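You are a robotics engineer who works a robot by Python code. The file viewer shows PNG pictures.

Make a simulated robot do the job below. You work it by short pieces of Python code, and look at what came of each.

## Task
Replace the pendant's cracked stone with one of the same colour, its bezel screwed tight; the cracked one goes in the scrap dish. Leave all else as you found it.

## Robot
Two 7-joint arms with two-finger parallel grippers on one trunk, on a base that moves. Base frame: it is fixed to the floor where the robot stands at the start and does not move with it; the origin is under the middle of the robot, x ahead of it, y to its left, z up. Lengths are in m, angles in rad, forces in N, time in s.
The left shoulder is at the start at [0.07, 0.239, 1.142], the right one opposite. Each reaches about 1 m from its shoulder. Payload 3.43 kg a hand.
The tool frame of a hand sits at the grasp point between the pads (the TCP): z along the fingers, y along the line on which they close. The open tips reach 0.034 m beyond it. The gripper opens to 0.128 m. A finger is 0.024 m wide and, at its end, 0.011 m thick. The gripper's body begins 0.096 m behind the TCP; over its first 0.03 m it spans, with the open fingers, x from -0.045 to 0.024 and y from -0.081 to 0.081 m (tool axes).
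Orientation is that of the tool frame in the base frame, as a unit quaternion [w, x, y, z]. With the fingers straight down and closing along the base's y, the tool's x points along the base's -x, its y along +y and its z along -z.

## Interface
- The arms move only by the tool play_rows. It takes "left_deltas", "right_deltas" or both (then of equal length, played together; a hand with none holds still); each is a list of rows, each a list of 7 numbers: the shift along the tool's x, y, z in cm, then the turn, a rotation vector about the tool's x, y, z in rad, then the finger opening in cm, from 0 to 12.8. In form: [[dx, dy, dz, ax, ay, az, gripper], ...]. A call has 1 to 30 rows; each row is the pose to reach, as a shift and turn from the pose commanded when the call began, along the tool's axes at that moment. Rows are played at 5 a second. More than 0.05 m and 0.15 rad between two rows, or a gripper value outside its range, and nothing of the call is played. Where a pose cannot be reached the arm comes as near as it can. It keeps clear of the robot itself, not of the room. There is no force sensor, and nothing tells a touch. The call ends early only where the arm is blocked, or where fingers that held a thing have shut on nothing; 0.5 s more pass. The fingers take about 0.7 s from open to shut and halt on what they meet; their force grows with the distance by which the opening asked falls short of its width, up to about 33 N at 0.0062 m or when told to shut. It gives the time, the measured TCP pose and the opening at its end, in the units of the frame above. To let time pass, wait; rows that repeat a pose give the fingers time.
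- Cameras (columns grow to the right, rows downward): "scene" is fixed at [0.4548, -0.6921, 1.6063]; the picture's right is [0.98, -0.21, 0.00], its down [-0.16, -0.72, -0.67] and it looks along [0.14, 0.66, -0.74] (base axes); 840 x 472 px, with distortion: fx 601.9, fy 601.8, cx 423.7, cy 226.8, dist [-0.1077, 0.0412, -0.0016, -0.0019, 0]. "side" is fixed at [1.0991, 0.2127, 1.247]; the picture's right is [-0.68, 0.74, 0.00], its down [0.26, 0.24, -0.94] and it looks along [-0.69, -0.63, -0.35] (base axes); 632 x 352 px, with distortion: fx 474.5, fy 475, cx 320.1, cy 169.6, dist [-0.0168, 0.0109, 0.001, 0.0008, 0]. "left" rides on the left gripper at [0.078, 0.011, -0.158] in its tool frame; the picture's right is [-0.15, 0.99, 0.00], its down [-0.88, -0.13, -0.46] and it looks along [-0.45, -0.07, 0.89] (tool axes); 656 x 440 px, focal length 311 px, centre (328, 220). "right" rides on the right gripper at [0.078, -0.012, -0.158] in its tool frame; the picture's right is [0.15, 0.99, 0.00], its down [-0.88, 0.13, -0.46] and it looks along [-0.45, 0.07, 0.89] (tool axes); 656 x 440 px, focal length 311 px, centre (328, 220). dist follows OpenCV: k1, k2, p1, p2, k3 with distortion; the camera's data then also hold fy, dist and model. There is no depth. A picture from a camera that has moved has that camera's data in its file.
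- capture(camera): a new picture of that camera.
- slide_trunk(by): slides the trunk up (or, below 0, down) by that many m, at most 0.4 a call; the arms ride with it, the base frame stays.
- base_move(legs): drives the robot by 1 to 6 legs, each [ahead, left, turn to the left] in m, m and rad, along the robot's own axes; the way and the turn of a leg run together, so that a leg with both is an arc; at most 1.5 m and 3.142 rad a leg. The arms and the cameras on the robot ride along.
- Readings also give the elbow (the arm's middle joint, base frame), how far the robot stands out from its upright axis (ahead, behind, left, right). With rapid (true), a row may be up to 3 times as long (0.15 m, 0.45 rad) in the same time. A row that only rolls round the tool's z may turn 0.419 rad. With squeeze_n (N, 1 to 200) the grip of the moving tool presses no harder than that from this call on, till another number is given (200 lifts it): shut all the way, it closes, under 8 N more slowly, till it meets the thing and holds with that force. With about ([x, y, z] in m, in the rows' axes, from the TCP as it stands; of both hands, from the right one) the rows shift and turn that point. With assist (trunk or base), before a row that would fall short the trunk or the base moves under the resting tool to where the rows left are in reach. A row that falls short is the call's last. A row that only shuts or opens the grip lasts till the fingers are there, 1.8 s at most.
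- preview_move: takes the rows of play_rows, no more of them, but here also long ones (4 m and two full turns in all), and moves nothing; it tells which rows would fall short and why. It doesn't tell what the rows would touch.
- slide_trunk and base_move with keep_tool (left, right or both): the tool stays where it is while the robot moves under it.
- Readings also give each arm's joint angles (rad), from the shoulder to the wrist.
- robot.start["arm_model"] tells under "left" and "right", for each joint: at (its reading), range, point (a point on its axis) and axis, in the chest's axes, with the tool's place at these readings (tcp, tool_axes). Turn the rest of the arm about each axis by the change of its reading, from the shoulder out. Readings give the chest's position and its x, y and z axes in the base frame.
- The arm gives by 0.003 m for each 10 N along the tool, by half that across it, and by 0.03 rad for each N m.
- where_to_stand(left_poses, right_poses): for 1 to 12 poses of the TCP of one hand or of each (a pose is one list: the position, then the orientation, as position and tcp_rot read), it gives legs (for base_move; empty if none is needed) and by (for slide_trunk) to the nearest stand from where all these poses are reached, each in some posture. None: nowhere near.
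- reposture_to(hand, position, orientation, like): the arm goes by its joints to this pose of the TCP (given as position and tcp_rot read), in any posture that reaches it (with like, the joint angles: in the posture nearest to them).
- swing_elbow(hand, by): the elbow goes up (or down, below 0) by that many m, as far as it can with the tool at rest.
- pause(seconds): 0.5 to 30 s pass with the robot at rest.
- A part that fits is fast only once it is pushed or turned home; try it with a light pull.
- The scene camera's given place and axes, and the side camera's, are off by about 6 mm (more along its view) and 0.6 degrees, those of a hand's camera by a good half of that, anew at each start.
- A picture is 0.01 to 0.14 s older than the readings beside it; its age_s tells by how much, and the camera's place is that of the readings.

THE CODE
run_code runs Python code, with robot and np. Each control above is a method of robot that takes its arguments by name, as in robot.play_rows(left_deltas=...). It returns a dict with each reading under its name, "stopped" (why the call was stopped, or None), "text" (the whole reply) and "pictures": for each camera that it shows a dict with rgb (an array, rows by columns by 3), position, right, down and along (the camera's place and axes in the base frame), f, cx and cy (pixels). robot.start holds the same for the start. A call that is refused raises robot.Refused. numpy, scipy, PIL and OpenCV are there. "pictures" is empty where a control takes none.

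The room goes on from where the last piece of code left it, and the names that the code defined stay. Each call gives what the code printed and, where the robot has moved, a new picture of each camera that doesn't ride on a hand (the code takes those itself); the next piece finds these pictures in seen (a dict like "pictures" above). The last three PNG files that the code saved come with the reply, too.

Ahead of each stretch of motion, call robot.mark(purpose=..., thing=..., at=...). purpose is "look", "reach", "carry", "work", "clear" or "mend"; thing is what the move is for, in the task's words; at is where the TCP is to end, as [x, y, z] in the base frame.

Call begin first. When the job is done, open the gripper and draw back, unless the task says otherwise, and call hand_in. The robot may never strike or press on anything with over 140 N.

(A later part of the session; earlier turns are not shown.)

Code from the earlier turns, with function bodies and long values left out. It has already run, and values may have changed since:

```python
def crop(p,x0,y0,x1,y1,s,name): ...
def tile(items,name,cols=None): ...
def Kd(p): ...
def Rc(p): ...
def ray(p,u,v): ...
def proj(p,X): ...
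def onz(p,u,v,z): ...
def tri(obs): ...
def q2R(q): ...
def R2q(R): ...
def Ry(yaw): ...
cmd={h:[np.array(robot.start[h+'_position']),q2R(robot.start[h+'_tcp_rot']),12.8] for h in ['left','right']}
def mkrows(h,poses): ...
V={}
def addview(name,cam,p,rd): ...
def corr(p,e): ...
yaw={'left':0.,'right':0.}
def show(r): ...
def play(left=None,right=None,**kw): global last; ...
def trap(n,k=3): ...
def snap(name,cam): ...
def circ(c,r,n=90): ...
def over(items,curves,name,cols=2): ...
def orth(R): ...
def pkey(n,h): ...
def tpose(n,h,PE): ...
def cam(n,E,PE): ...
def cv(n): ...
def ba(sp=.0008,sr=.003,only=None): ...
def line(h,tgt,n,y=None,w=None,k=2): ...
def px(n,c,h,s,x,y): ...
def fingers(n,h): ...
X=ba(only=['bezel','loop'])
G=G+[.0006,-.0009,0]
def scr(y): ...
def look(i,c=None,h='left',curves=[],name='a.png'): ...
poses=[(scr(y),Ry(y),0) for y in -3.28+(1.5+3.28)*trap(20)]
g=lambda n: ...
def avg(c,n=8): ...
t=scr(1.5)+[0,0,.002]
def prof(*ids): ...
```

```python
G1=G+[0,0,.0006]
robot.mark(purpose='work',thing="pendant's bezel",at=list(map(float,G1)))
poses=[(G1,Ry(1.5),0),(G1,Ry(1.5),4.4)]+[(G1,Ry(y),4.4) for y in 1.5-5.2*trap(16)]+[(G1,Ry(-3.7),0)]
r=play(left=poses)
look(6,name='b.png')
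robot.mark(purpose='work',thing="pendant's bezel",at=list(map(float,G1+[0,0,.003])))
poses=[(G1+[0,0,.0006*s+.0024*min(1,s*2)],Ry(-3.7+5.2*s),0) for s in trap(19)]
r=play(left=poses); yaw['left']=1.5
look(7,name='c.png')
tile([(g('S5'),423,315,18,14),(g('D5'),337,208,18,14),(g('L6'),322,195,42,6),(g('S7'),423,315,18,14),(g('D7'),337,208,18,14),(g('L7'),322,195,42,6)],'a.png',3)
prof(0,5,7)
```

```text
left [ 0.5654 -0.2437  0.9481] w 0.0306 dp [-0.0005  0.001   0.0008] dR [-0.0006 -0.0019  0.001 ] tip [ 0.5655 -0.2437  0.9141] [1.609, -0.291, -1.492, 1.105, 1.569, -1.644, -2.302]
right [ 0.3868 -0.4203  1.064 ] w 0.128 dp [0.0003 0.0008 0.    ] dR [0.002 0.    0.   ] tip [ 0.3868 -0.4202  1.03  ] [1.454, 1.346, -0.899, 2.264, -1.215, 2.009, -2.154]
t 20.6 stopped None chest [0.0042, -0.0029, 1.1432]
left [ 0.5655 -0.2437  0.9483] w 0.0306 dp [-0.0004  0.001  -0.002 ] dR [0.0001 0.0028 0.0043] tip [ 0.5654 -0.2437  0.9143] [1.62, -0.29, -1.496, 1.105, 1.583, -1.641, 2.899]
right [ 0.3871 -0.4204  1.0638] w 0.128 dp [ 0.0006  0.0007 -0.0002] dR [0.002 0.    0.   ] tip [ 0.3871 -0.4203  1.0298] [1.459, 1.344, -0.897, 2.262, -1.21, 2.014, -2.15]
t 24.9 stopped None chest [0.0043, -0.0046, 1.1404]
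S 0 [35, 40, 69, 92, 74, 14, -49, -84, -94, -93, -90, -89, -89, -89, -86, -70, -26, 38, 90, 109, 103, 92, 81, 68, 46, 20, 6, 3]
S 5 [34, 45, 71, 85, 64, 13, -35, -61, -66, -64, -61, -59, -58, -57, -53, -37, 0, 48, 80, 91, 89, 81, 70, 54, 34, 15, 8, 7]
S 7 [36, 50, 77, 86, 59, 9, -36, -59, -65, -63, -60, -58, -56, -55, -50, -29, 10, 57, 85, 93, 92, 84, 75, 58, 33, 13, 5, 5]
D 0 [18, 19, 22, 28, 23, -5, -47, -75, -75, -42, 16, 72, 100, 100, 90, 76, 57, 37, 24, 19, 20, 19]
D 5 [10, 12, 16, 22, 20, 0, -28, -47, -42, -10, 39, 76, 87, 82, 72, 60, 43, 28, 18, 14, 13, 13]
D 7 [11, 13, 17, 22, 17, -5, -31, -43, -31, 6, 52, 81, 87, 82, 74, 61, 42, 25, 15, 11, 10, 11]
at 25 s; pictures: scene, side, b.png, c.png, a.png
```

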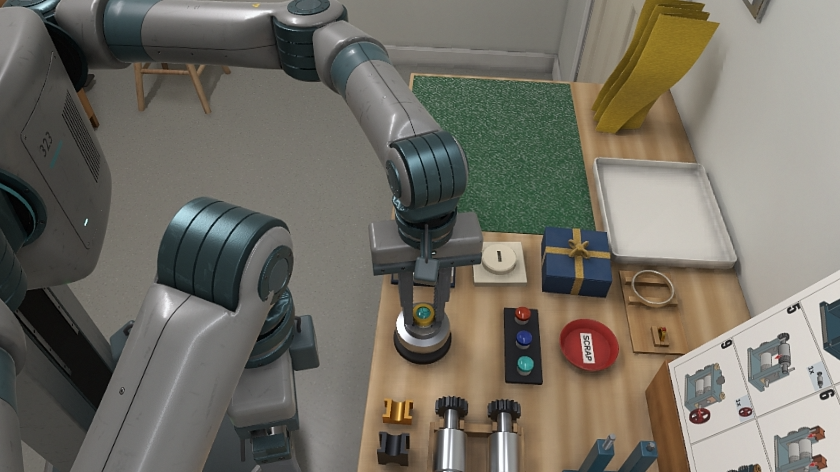

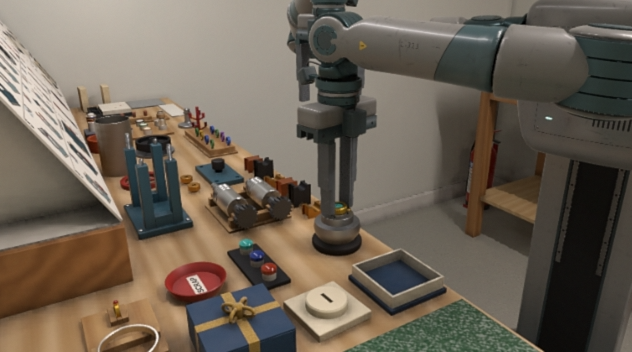

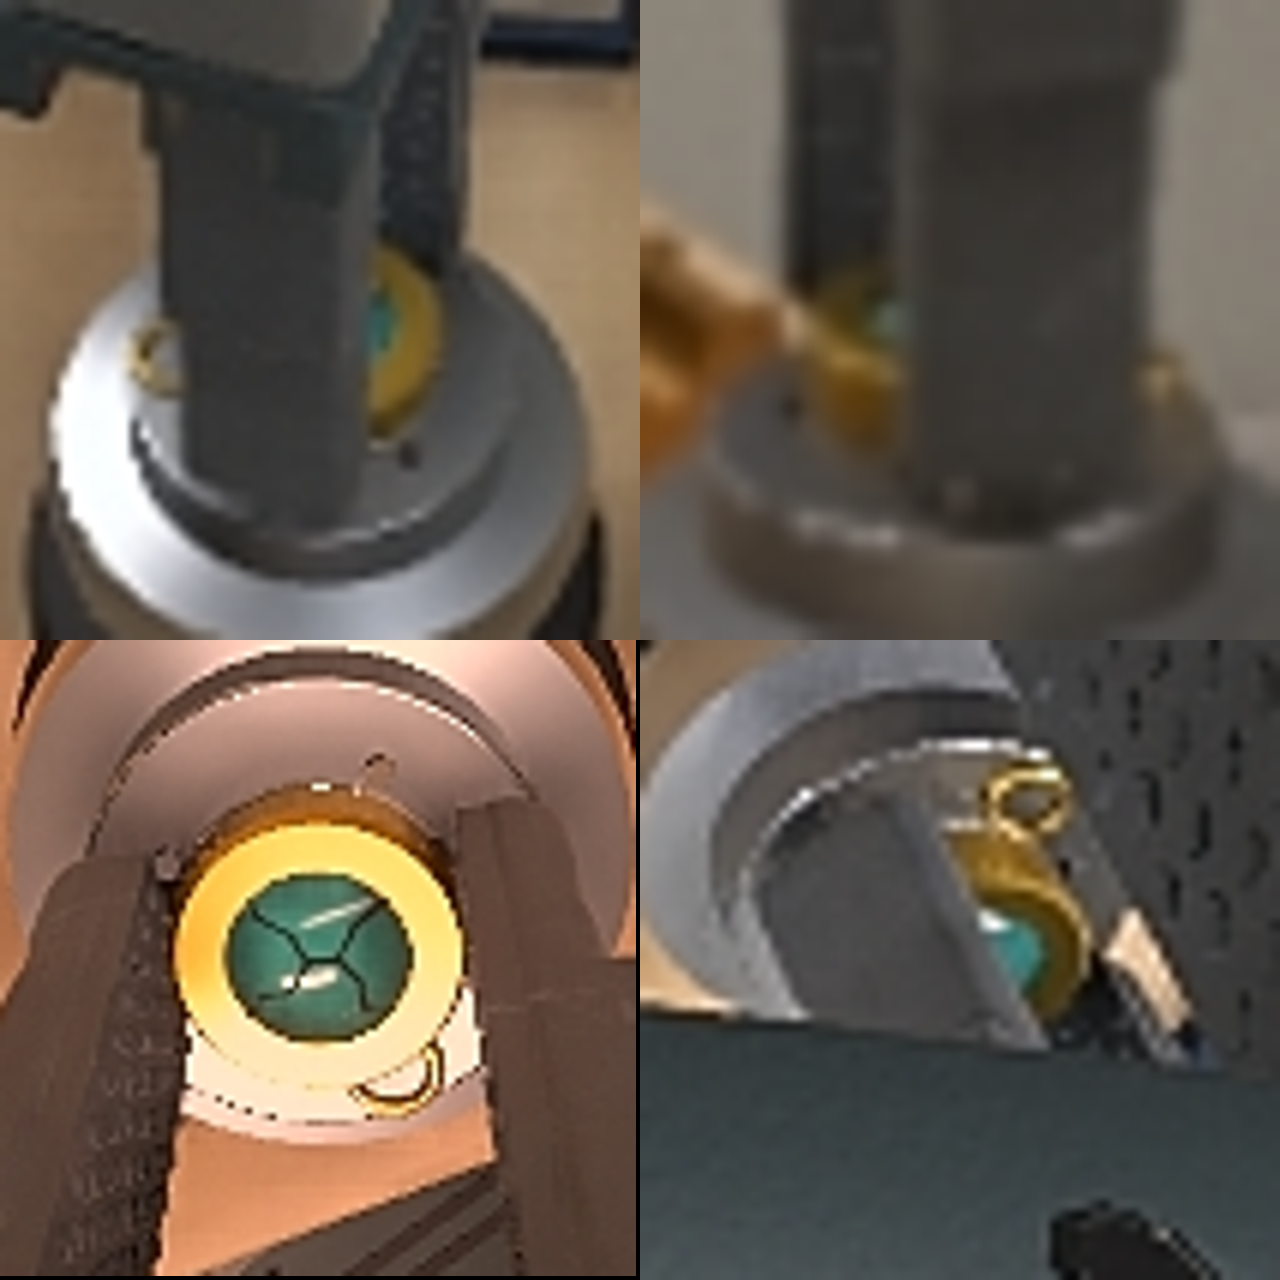

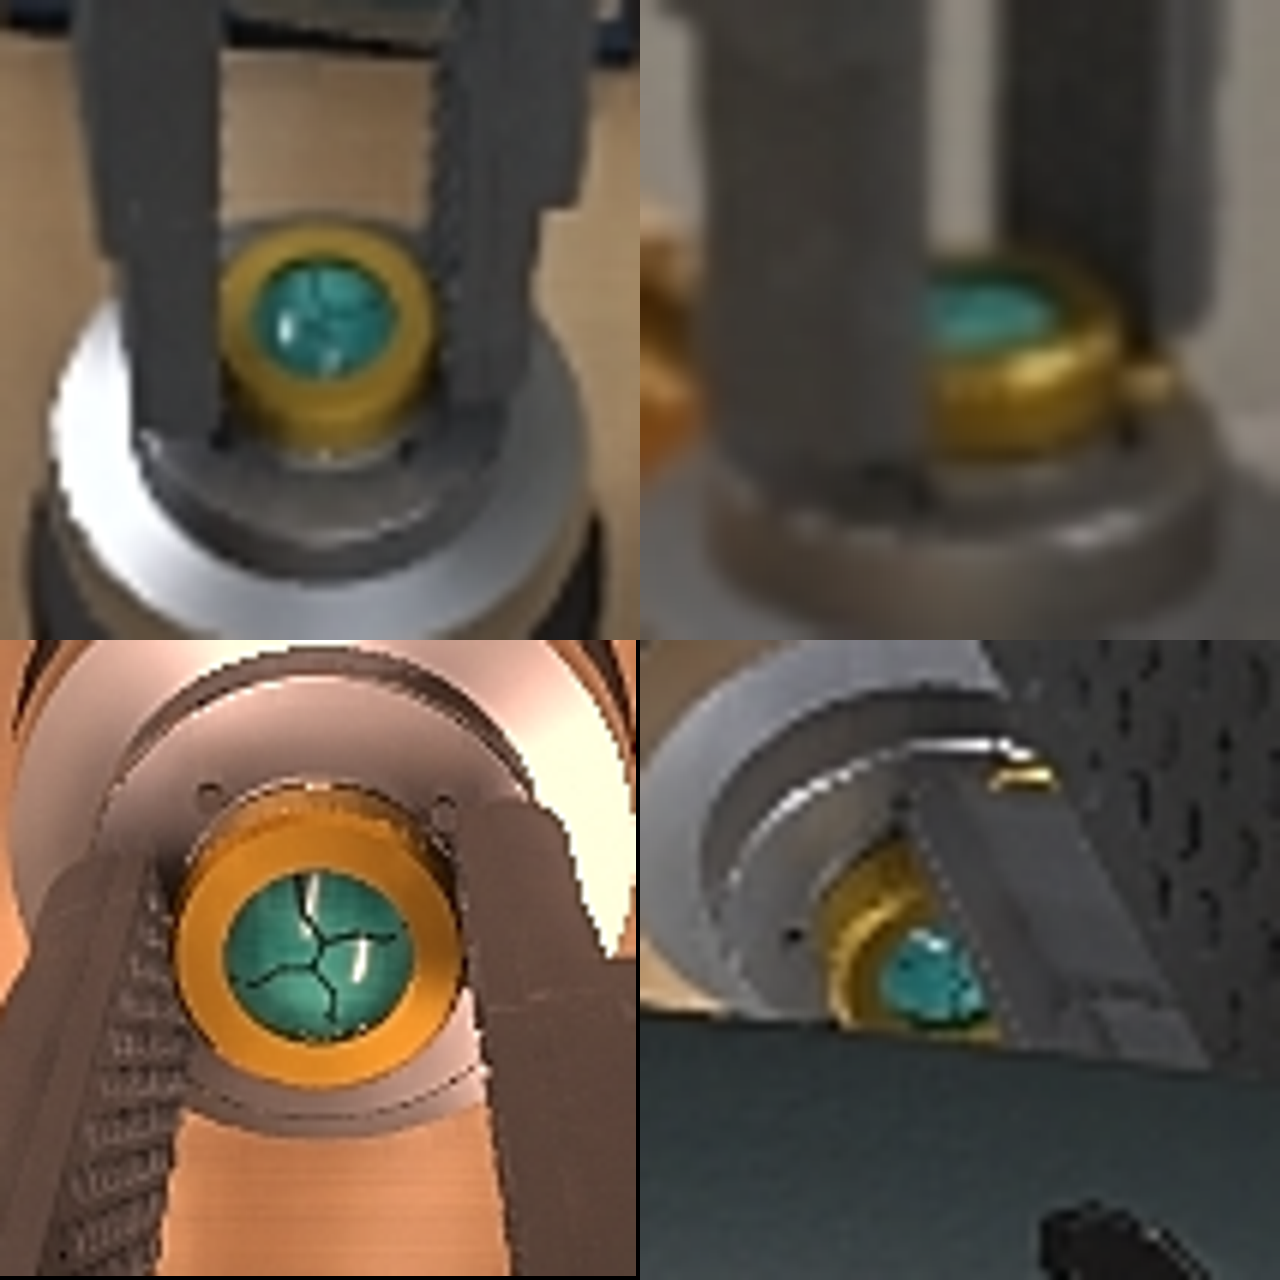

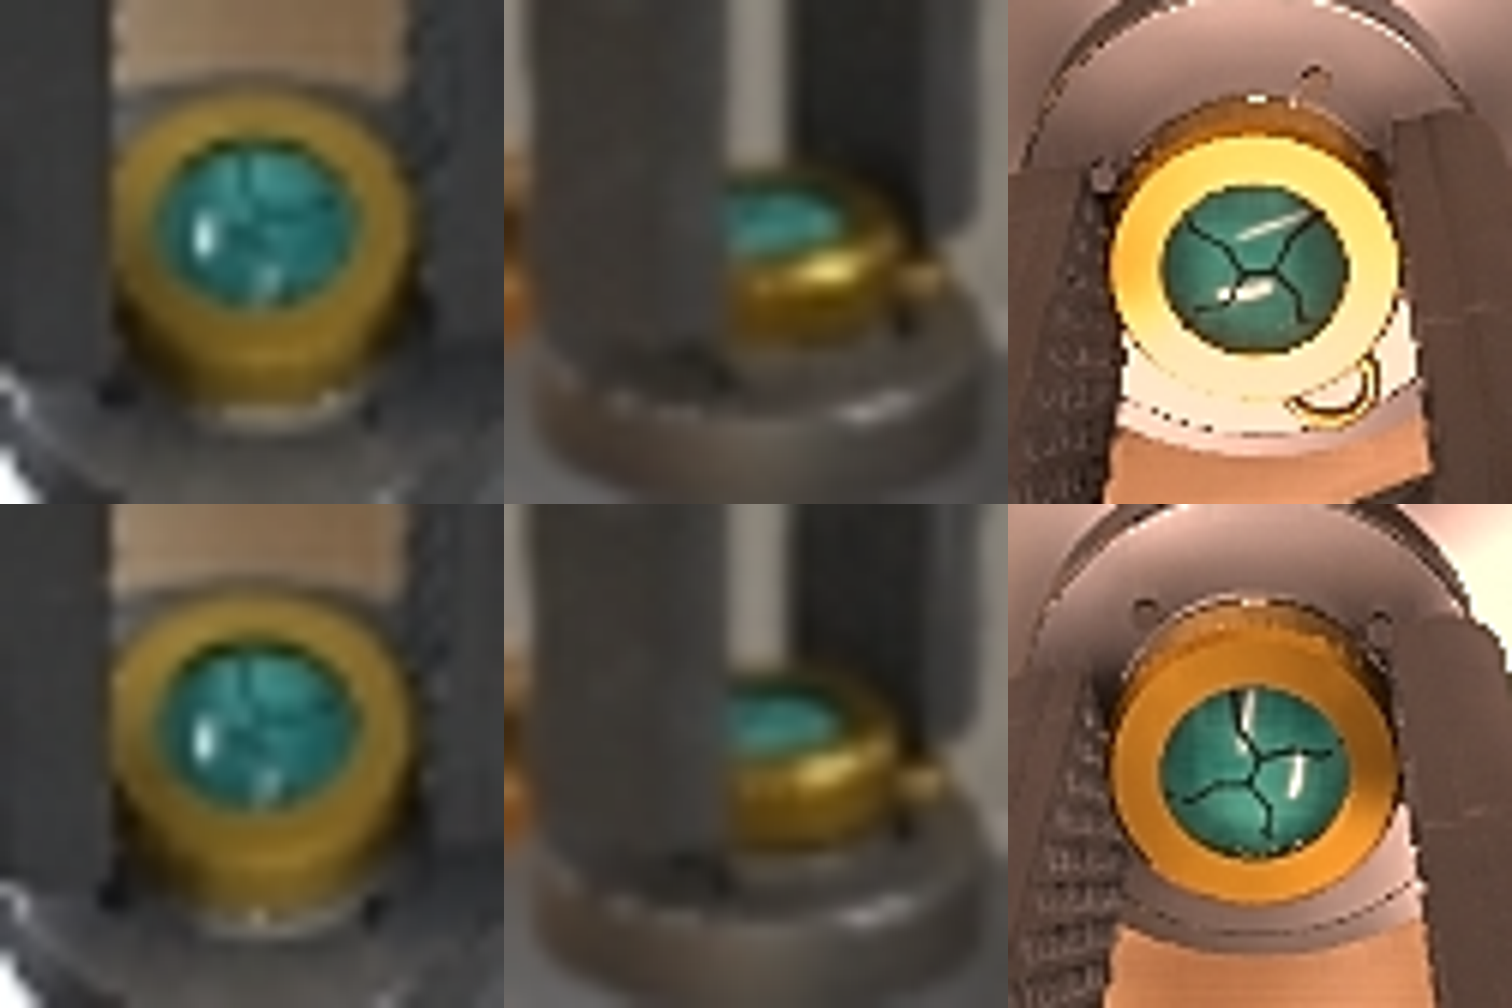

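```python
G2=G+[0,0,.0012]
robot.mark(purpose='work',thing="pendant's bezel",at=list(map(float,G2)))
poses=[(G2,Ry(1.5),0),(G2,Ry(1.5),4.4)]+[(G2,Ry(y),4.4) for y in 1.5-5.2*trap(16)]+[(G2,Ry(-3.7),0)]
r=play(left=poses)
snap('L8','left')
robot.mark(purpose='work',thing="pendant's bezel",at=list(map(float,G2+[0,0,.003])))
poses=[(G2+[0,0,.0006*s+.0024*min(1,s*2)],Ry(-3.7+5.2*s),0) for s in trap(19)]
r=play(left=poses); yaw['left']=1.5
look(9,name='c.png')
tile([(g('S7'),423,315,18,14),(g('D7'),337,208,18,14),(g('L8'),322,195,42,6),(g('S9'),423,315,18,14),(g('D9'),337,208,18,14),(g('L9'),322,195,42,6)],'a.png',3)
prof(0,7,9)
```

```text
left [ 0.5652 -0.2432  0.9483] w 0.0311 dp [-0.0007  0.0015  0.0004] dR [-0.0014  0.0025  0.0035] tip [ 0.5651 -0.2432  0.9143] [1.613, -0.291, -1.491, 1.101, 1.574, -1.646, -2.304]
right [ 0.3865 -0.4201  1.0641] w 0.128 dp [0.     0.001  0.0001] dR [0.002 0.    0.   ] tip [ 0.3865 -0.42    1.0301] [1.457, 1.344, -0.897, 2.26, -1.211, 2.014, -2.152]
t 30.2 stopped None chest [0.0039, -0.0024, 1.141]
left [ 0.5659 -0.243   0.949 ] w 0.0311 dp [-0.      0.0017 -0.0019] dR [0.0058 0.0026 0.0015] tip [ 0.5658 -0.2428  0.915 ] [1.628, -0.295, -1.51, 1.098, 1.595, -1.637, 2.897]
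right [ 0.3868 -0.42    1.0643] w 0.128 dp [0.0003 0.0011 0.0003] dR [0.002 0.    0.   ] tip [ 0.3868 -0.4199  1.0303] [1.457, 1.346, -0.897, 2.264, -1.21, 2.012, -2.152]
t 34.5 stopped None chest [0.0047, -0.0035, 1.142]
S 0 [35, 40, 69, 92, 74, 14, -49, -84, -94, -93, -90, -89, -89, -89, -86, -70, -26, 38, 90, 109, 103, 92, 81, 68, 46, 20, 6, 3]
S 7 [36, 50, 77, 86, 59, 9, -36, -59, -65, -63, -60, -58, -56, -55, -50, -29, 10, 57, 85, 93, 92, 84, 75, 58, 33, 13, 5, 5]
S 9 [41, 57, 80, 83, 51, 4, -35, -56, -61, -60, -56, -54, -54, -53, -47, -23, 19, 63, 84, 91, 89, 84, 73, 54, 28, 10, 5, 5]
D 0 [18, 19, 22, 28, 23, -5, -47, -75, -75, -42, 16, 72, 100, 100, 90, 76, 57, 37, 24, 19, 20, 19]
D 7 [11, 13, 17, 22, 17, -5, -31, -43, -31, 6, 52, 81, 87, 82, 74, 61, 42, 25, 15, 11, 10, 11]
D 9 [12, 15, 21, 26, 17, -4, -28, -36, -17, 22, 63, 84, 87, 80, 71, 58, 39, 24, 16, 14, 13, 13]
at 34 s; pictures: scene, side, c.png, a.png
```

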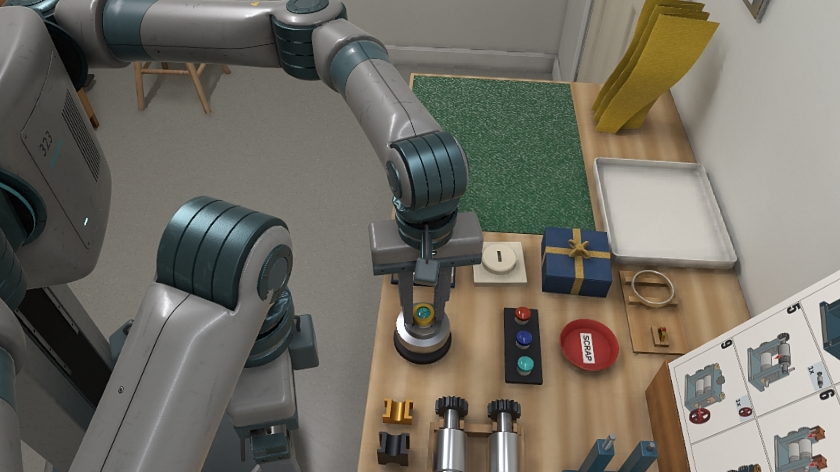

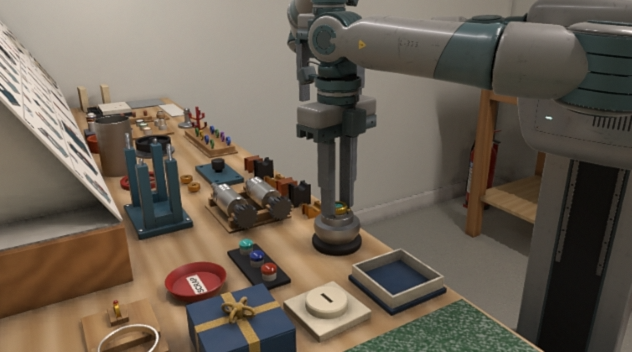

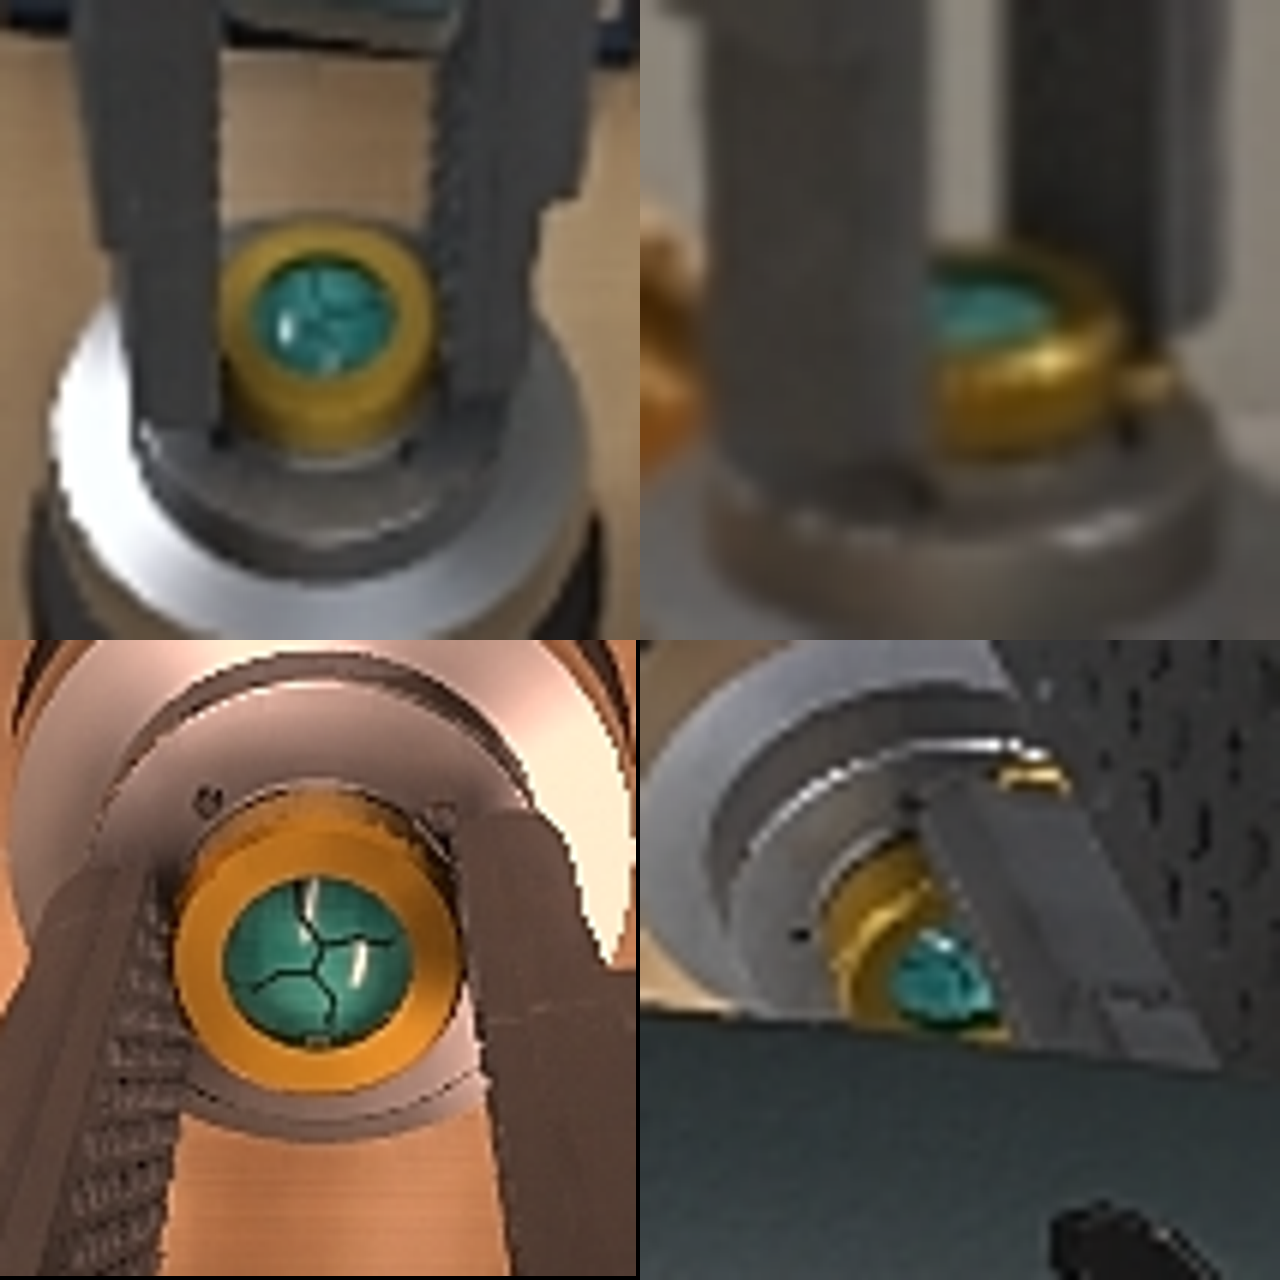

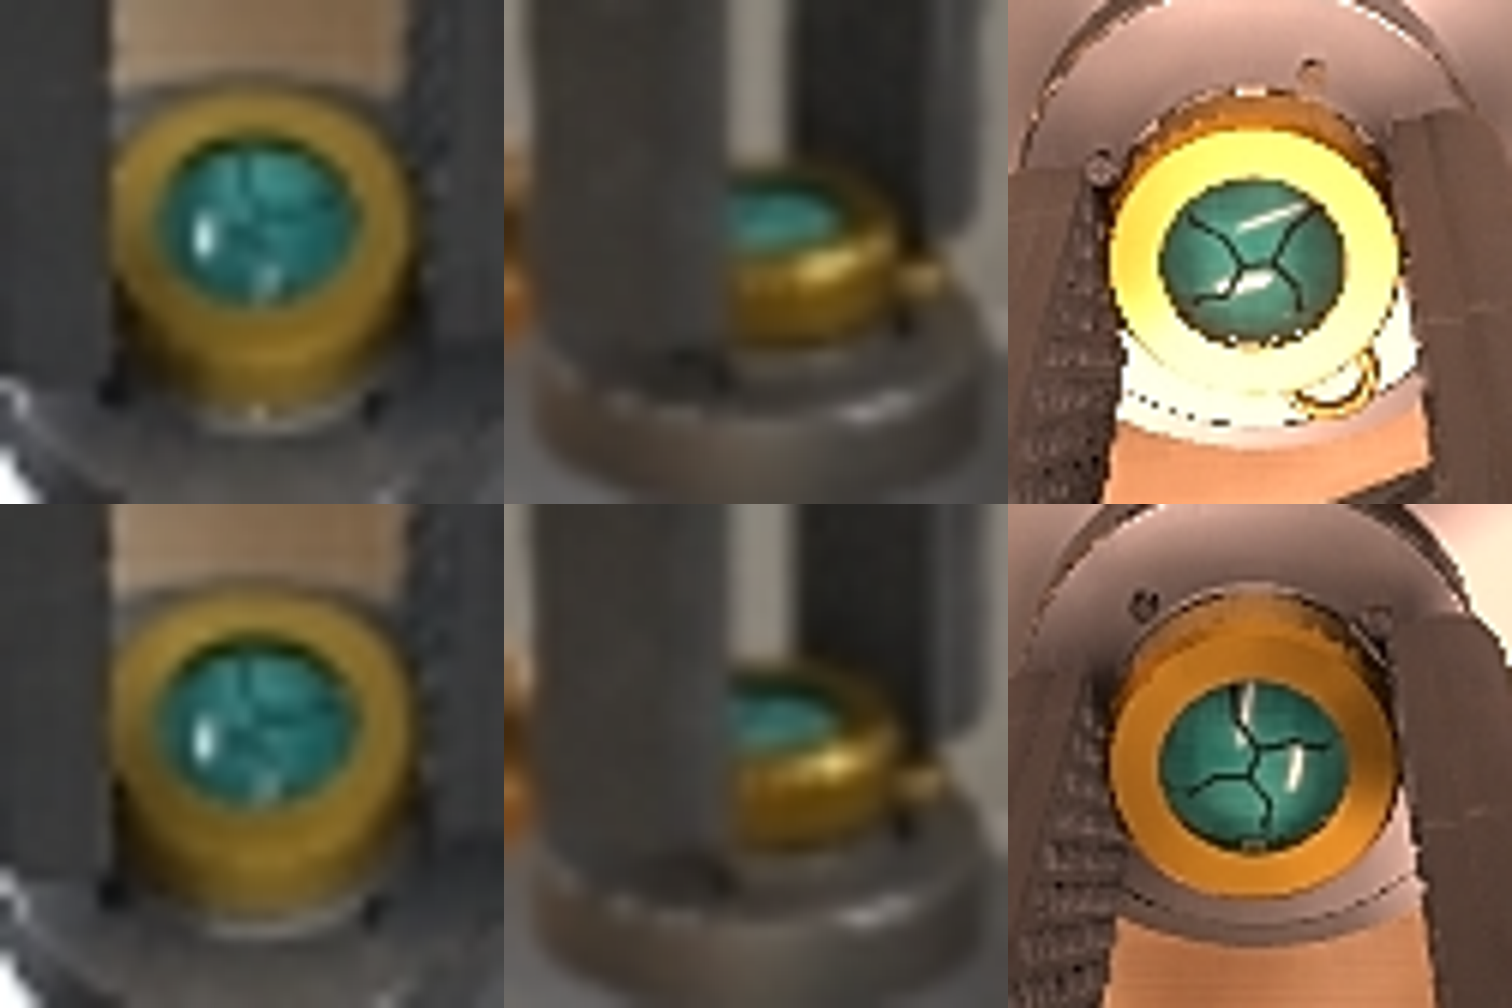

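```python
t=G2+[0,0,.0045]
robot.mark(purpose='work',thing="pendant's bezel",at=list(map(float,t)))
r=play(left=[(t,Ry(1.5),0)])
look(10,name='c.png')
prof(9,10)
import os; os.remove('c.png')
tile([(g('S9'),423,315,18,14),(g('D9'),337,208,18,14),(g('L9'),322,195,42,6),(g('S10'),423,315,18,14),(g('D10'),337,208,18,14),(g('L10'),322,195,42,6)],'a.png',3)
```

```text
left [ 0.5659 -0.243   0.949 ] w 0.0311 dp [-0.      0.0017 -0.0034] dR [0.0058 0.0026 0.0015] tip [ 0.5658 -0.2428  0.915 ] [1.628, -0.295, -1.51, 1.098, 1.595, -1.637, 2.897]
right [ 0.3868 -0.4201  1.0642] w 0.128 dp [0.0003 0.001  0.0002] dR [0.002 0.    0.   ] tip [ 0.3868 -0.42    1.0302] [1.457, 1.346, -0.897, 2.264, -1.21, 2.012, -2.152]
t 34.7 stopped None chest [0.0048, -0.0035, 1.142]
S 9 [41, 57, 80, 83, 51, 4, -35, -56, -61, -60, -56, -54, -54, -53, -47, -23, 19, 63, 84, 91, 89, 84, 73, 54, 28, 10, 5, 5]
S 10 [41, 57, 81, 83, 52, 4, -35, -55, -60, -59, -57, -56, -55, -54, -47, -23, 20, 62, 84, 91, 90, 84, 73, 53, 28, 10, 5, 6]
D 9 [12, 15, 21, 26, 17, -4, -28, -36, -17, 22, 63, 84, 87, 80, 71, 58, 39, 24, 16, 14, 13, 13]
D 10 [12, 14, 21, 25, 17, -4, -27, -35, -18, 22, 63, 84, 85, 79, 71, 57, 38, 23, 17, 14, 14, 15]
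at 35 s; pictures: scene, side, a.png
```

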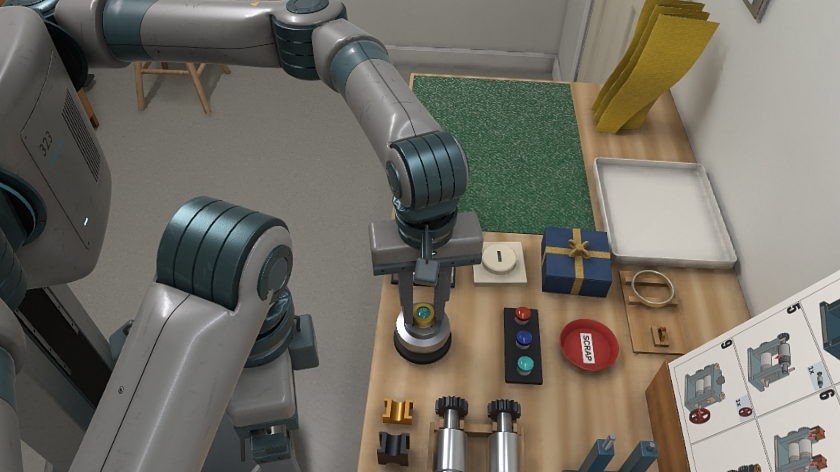

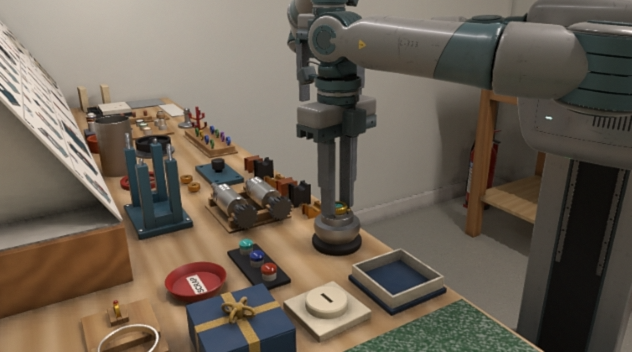

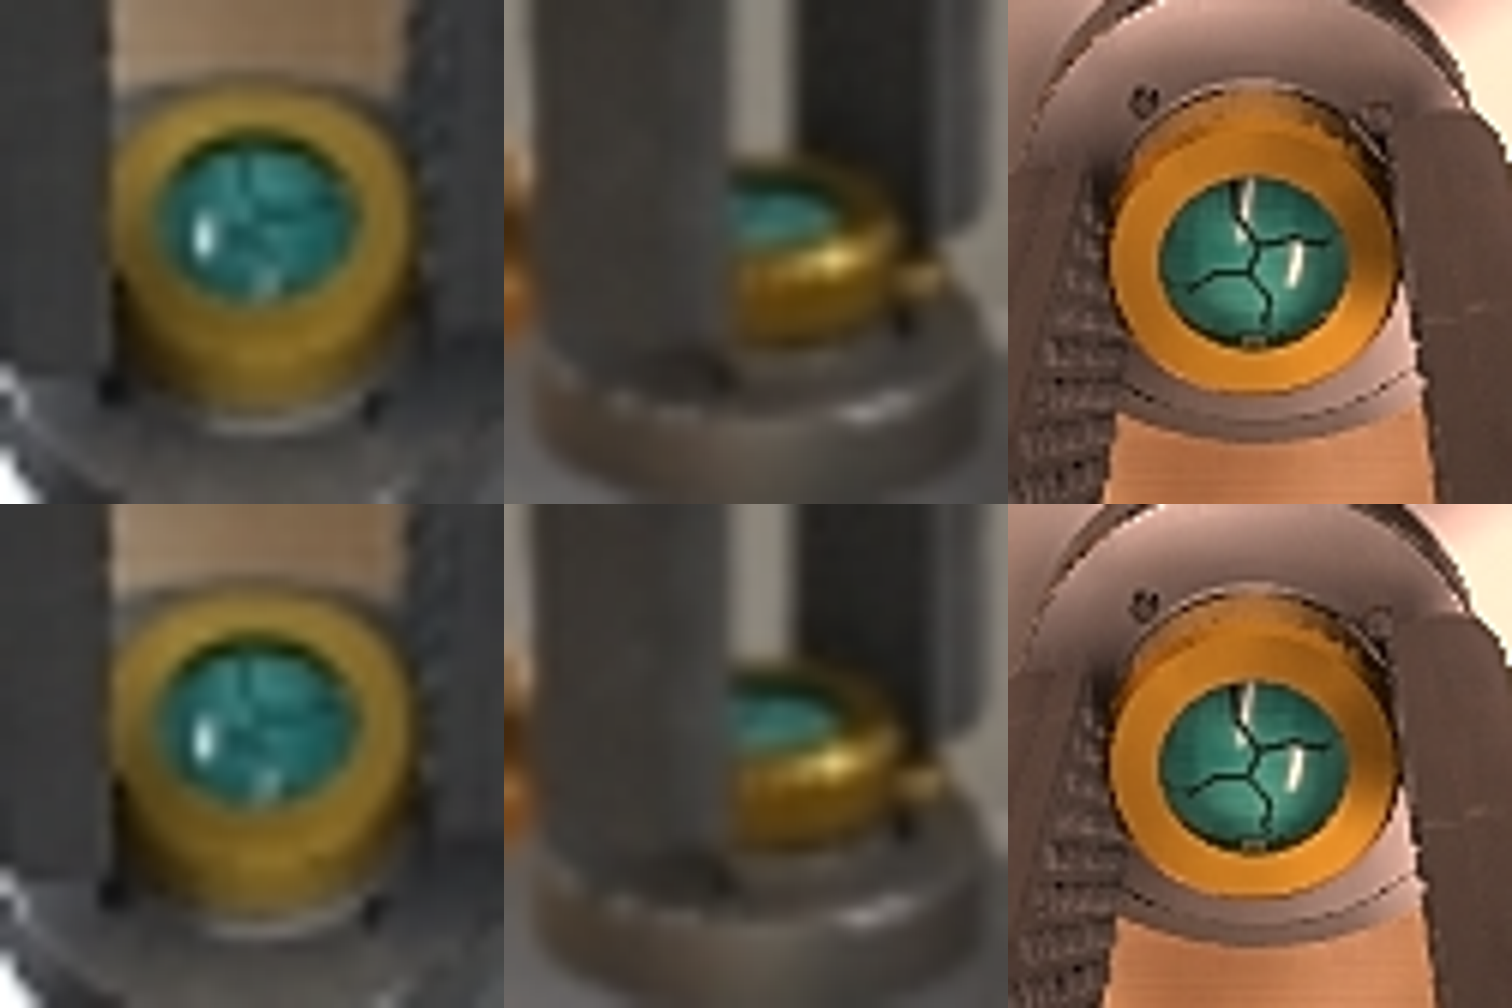

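```python
last=robot.pause(seconds=0.5); show(last)
look(11,name='c.png'); os.remove('c.png')
prof(10,11)
```

```text
left [ 0.5659 -0.243   0.9491] w 0.0311 dp [-0.      0.0017 -0.0033] dR [0.0058 0.0026 0.0015] tip [ 0.5658 -0.2428  0.9151] [1.628, -0.293, -1.51, 1.101, 1.595, -1.637, 2.899]
right [ 0.3867 -0.4205  1.0642] w 0.128 dp [0.0002 0.0006 0.0002] dR [0.002 0.002 0.   ] tip [ 0.3866 -0.4204  1.0302] [1.457, 1.346, -0.897, 2.264, -1.21, 2.012, -2.15]
t 35.2 stopped None chest [0.005, -0.0038, 1.1419]
S 10 [41, 57, 81, 83, 52, 4, -35, -55, -60, -59, -57, -56, -55, -54, -47, -23, 20, 62, 84, 91, 90, 84, 73, 53, 28, 10, 5, 6]
S 11 [41, 57, 80, 83, 52, 5, -34, -55, -61, -59, -56, -55, -55, -53, -47, -23, 19, 61, 84, 91, 90, 84, 74, 54, 28, 10, 5, 5]
D 10 [12, 14, 21, 25, 17, -4, -27, -35, -18, 22, 63, 84, 85, 79, 71, 57, 38, 23, 17, 14, 14, 15]
D 11 [12, 15, 20, 25, 17, -4, -27, -35, -18, 22, 63, 84, 84, 76, 68, 55, 37, 23, 16, 13, 13, 14]
at 35 s; pictures: scene, side
```

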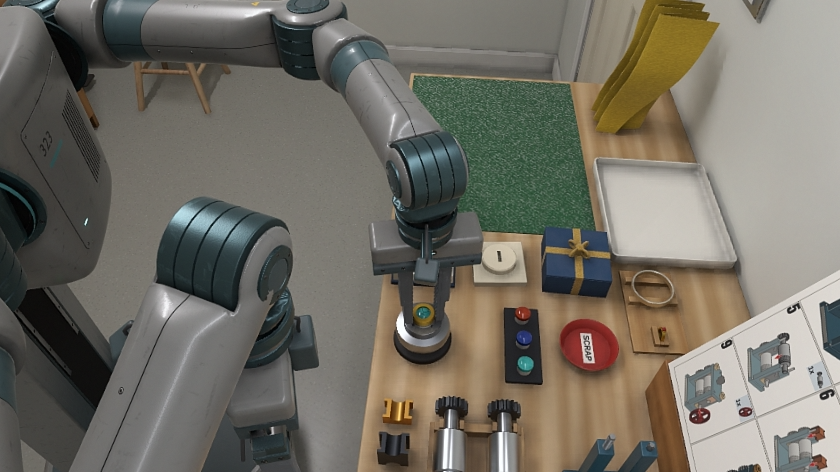

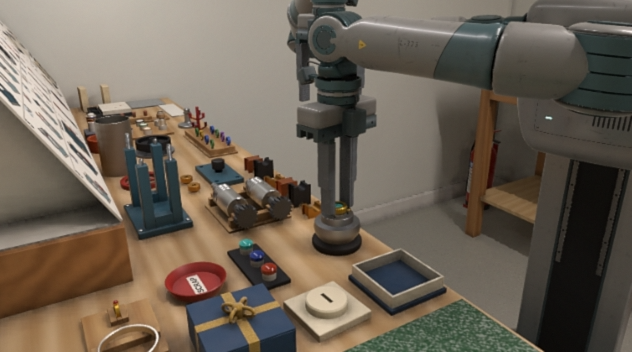

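```python
G3=G+[0,0,.0018]
robot.mark(purpose='work',thing="pendant's bezel",at=list(map(float,G3)))
poses=[(G3,Ry(1.5),0),(G3,Ry(1.5),4.4)]+[(G3,Ry(y),4.4) for y in 1.5-5.2*trap(16)]+[(G3,Ry(-3.7),0)]
r=play(left=poses)
snap('L12','left')
robot.mark(purpose='work',thing="pendant's bezel",at=list(map(float,G3+[0,0,.0035])))
poses=[(G3+[0,0,.0006*s+.0029*min(1,s*2)],Ry(-3.7+5.2*s),0) for s in trap(19)]
r=play(left=poses); yaw['left']=1.5
look(13,name='c.png')
tile([(g('S11'),423,315,18,14),(g('D11'),337,208,18,14),(g('L12'),322,195,42,6),(g('S13'),423,315,18,14),(g('D13'),337,208,18,14),(g('L13'),322,195,42,6)],'a.png',3)
prof(0,11,13)
```

```text
left [ 0.5657 -0.243   0.9495] w 0.031 dp [-0.0002  0.0017  0.001 ] dR [ 0.0025  0.0014 -0.0009] tip [ 0.5657 -0.2429  0.9155] [1.607, -0.295, -1.478, 1.096, 1.56, -1.66, -2.307]
right [ 0.3866 -0.422   1.0631] w 0.128 dp [ 0.0001 -0.0009 -0.0009] dR [0.002 0.    0.   ] tip [ 0.3866 -0.4219  1.0291] [1.457, 1.346, -0.897, 2.262, -1.211, 2.012, -2.152]
t 40.5 stopped None chest [0.0046, -0.003, 1.1414]
left [ 0.566  -0.2425  0.9518] w 0.031 dp [ 0.0001  0.0022 -0.0002] dR [0.0016 0.0042 0.0029] tip [ 0.5659 -0.2424  0.9178] [1.627, -0.295, -1.492, 1.089, 1.592, -1.651, 2.89]
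right [ 0.3868 -0.422   1.063 ] w 0.128 dp [ 0.0003 -0.0009 -0.001 ] dR [0.002 0.    0.   ] tip [ 0.3868 -0.4219  1.029 ] [1.461, 1.342, -0.895, 2.26, -1.208, 2.016, -2.15]
t 44.9 stopped None chest [0.005, -0.0038, 1.1395]
S 0 [35, 40, 69, 92, 74, 14, -49, -84, -94, -93, -90, -89, -89, -89, -86, -70, -26, 38, 90, 109, 103, 92, 81, 68, 46, 20, 6, 3]
S 11 [41, 57, 80, 83, 52, 5, -34, -55, -61, -59, -56, -55, -55, -53, -47, -23, 19, 61, 84, 91, 90, 84, 74, 54, 28, 10, 5, 5]
S 13 [82, 92, 83, 53, 19, -7, -28, -42, -48, -49, -48, -49, -48, -39, -8, 38, 75, 91, 94, 92, 87, 77, 55, 27, 11, 6, 5, 5]
D 0 [18, 19, 22, 28, 23, -5, -47, -75, -75, -42, 16, 72, 100, 100, 90, 76, 57, 37, 24, 19, 20, 19]
D 11 [12, 15, 20, 25, 17, -4, -27, -35, -18, 22, 63, 84, 84, 76, 68, 55, 37, 23, 16, 13, 13, 14]
D 13 [19, 26, 29, 23, 7, -7, -6, 22, 63, 90, 98, 96, 87, 69, 45, 26, 17, 13, 11, 9, 10, 12]
at 45 s; pictures: scene, side, c.png, a.png
```

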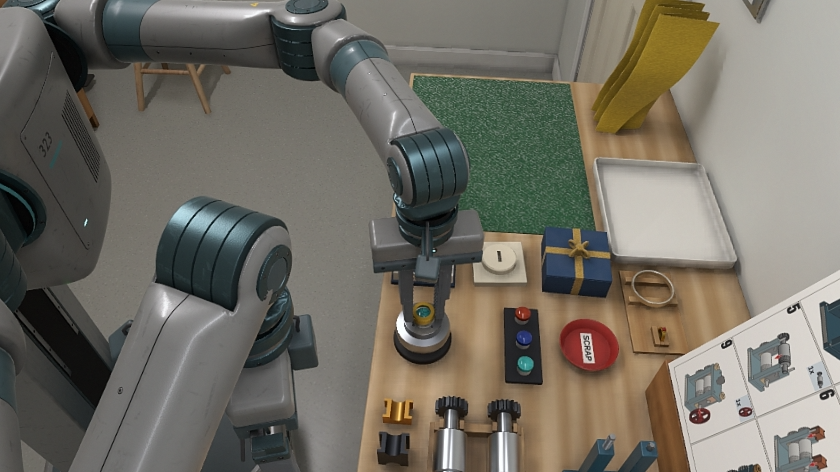

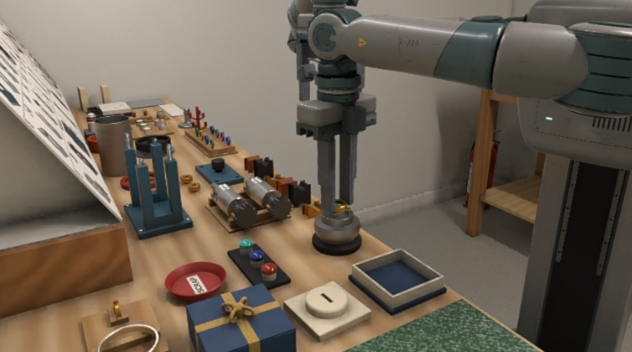

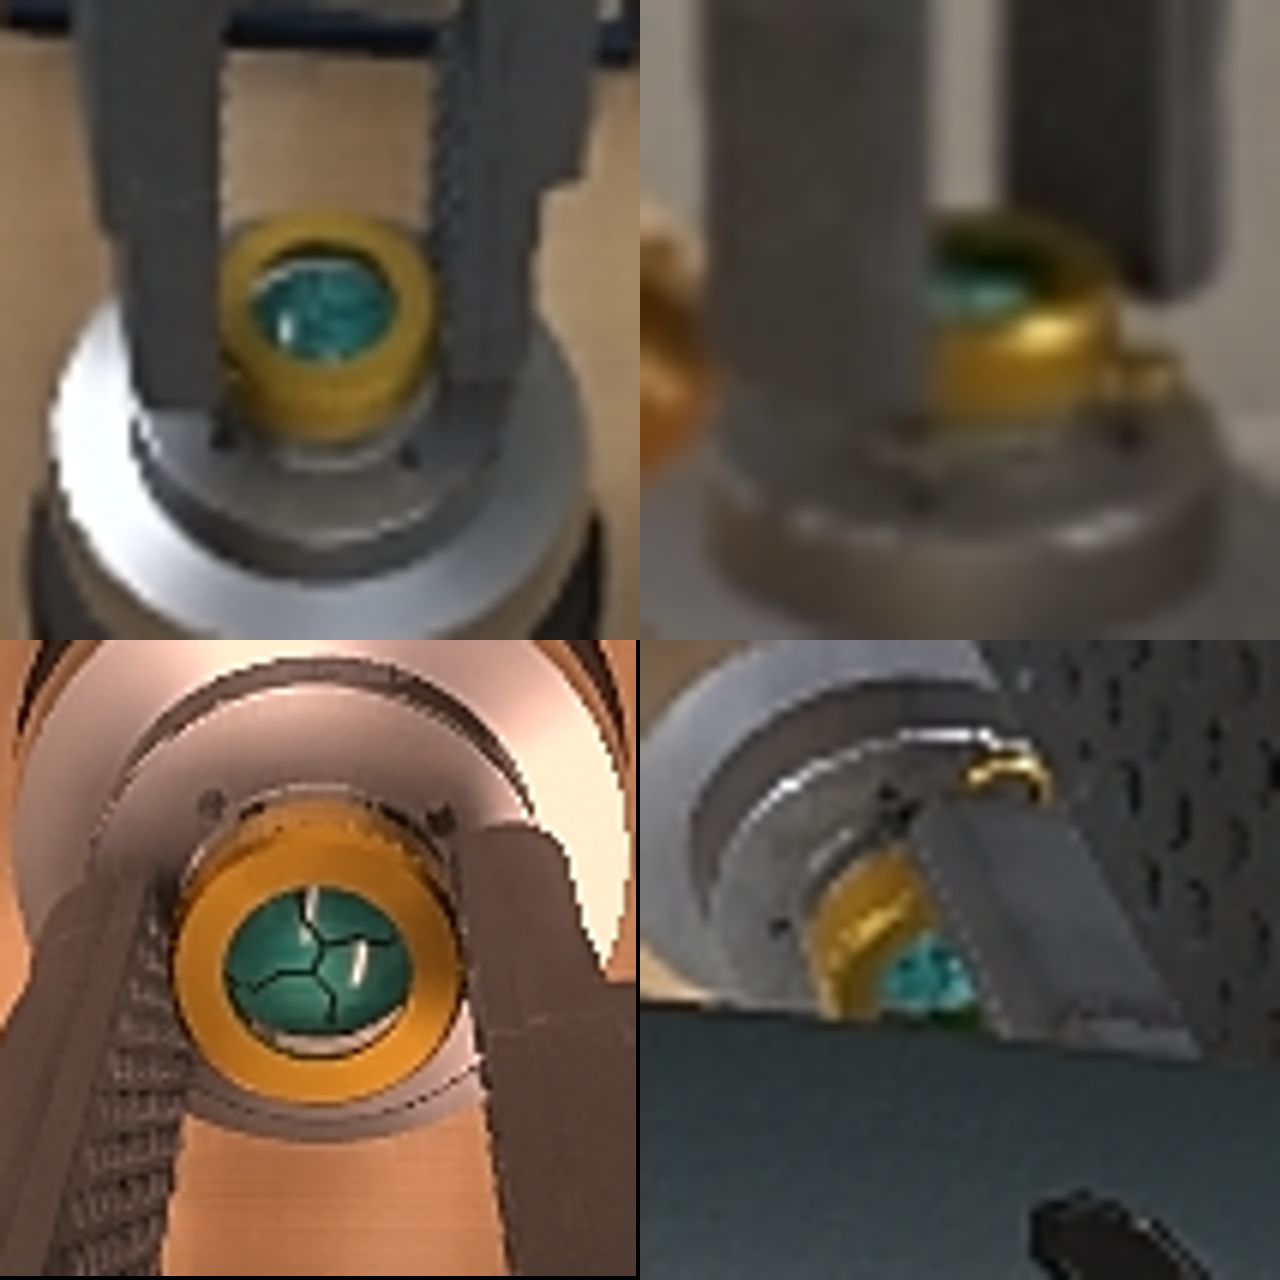

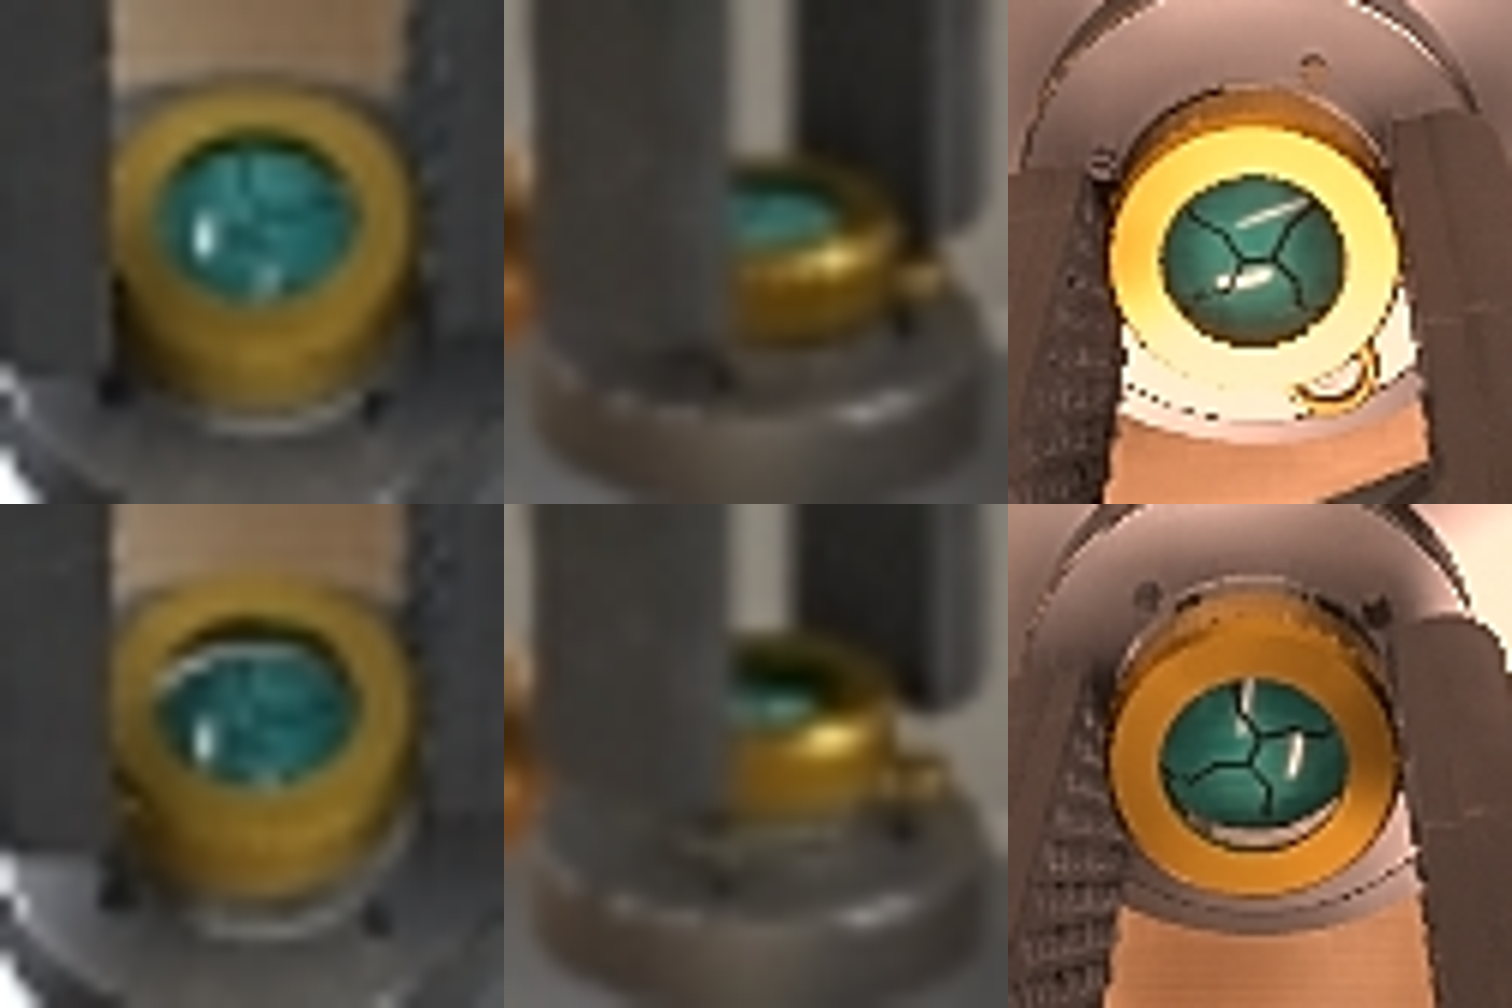

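```python
from scipy.interpolate import BSpline
def curve(h,ctrl,n,y=None,w=None,k=3,yr=(0,1),wr=(0,1)):
    p0,_,w0=cmd[h]; y0=yaw[h]; y=y0 if y is None else y; w=w0 if w is None else w
    C=np.array([p0]+[np.array(c,float) for c in ctrl]); d=min(2,len(C)-1)
    kn=np.r_[[0]*d,np.linspace(0,1,len(C)-d+1),[1]*d]
    Q=BSpline(kn,C,d)(np.linspace(0,1,600)); a=np.r_[0,np.cumsum(np.linalg.norm(np.diff(Q,axis=0),axis=1))]; a/=a[-1]
    f=lambda s,r:np.clip((s-r[0])/(r[1]-r[0]),0,1)
    yaw[h]=y
    return [(np.array([np.interp(s,a,Q[:,i]) for i in range(3)]),Ry(y0+(y-y0)*f(s,yr)),w0+(w-w0)*f(s,wr)) for s in trap(n,k)]
Gfree=cmd['left'][0].copy()
PARK=np.array([0.59,0.07,1.01])
robot.mark(purpose='carry',thing="pendant's bezel",at=list(map(float,PARK)))
poses=[(Gfree+[0,0,.004],Ry(1.5),0)]+curve('left',[Gfree+[0,0,.02],Gfree+[0,0,.058],PARK],13,k=4)
r=play(left=poses)
for a,b in [('L','left'),('S','scene'),('D','side'),('R','right')]: snap(a+'14',b)
tile([(g('S14'),423,315,20,16),(g('D14'),337,210,20,16),(g('L14'),322,195,53,6),(g('R14'),442,306,20,16)],'a.png',2)
print('board corner',tri([(cv('S0'),668,363),(cv('D0'),122,219)]))
```

```text
left [0.5901 0.0725 1.0114] w 0.031 dp [0.0001 0.0025 0.0014] dR [-0.0015 -0.0014 -0.0014] tip [0.5901 0.0725 0.9774] [1.716, 0.428, -1.482, 1.723, 1.721, -1.693, 2.81]
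right [ 0.3867 -0.4219  1.0632] w 0.128 dp [ 0.0002 -0.0008 -0.0008] dR [0.002 0.    0.   ] tip [ 0.3867 -0.4218  1.0292] [1.456, 1.349, -0.897, 2.26, -1.213, 2.011, -2.159]
t 48.2 stopped None chest [0.0049, -0.0009, 1.1413]
board corner (array([ 0.8451, -0.4015,  0.9478]), [array([0.6, 0.1]), array([0.5, 0.1])])
at 48 s; pictures: scene, side, a.png
```

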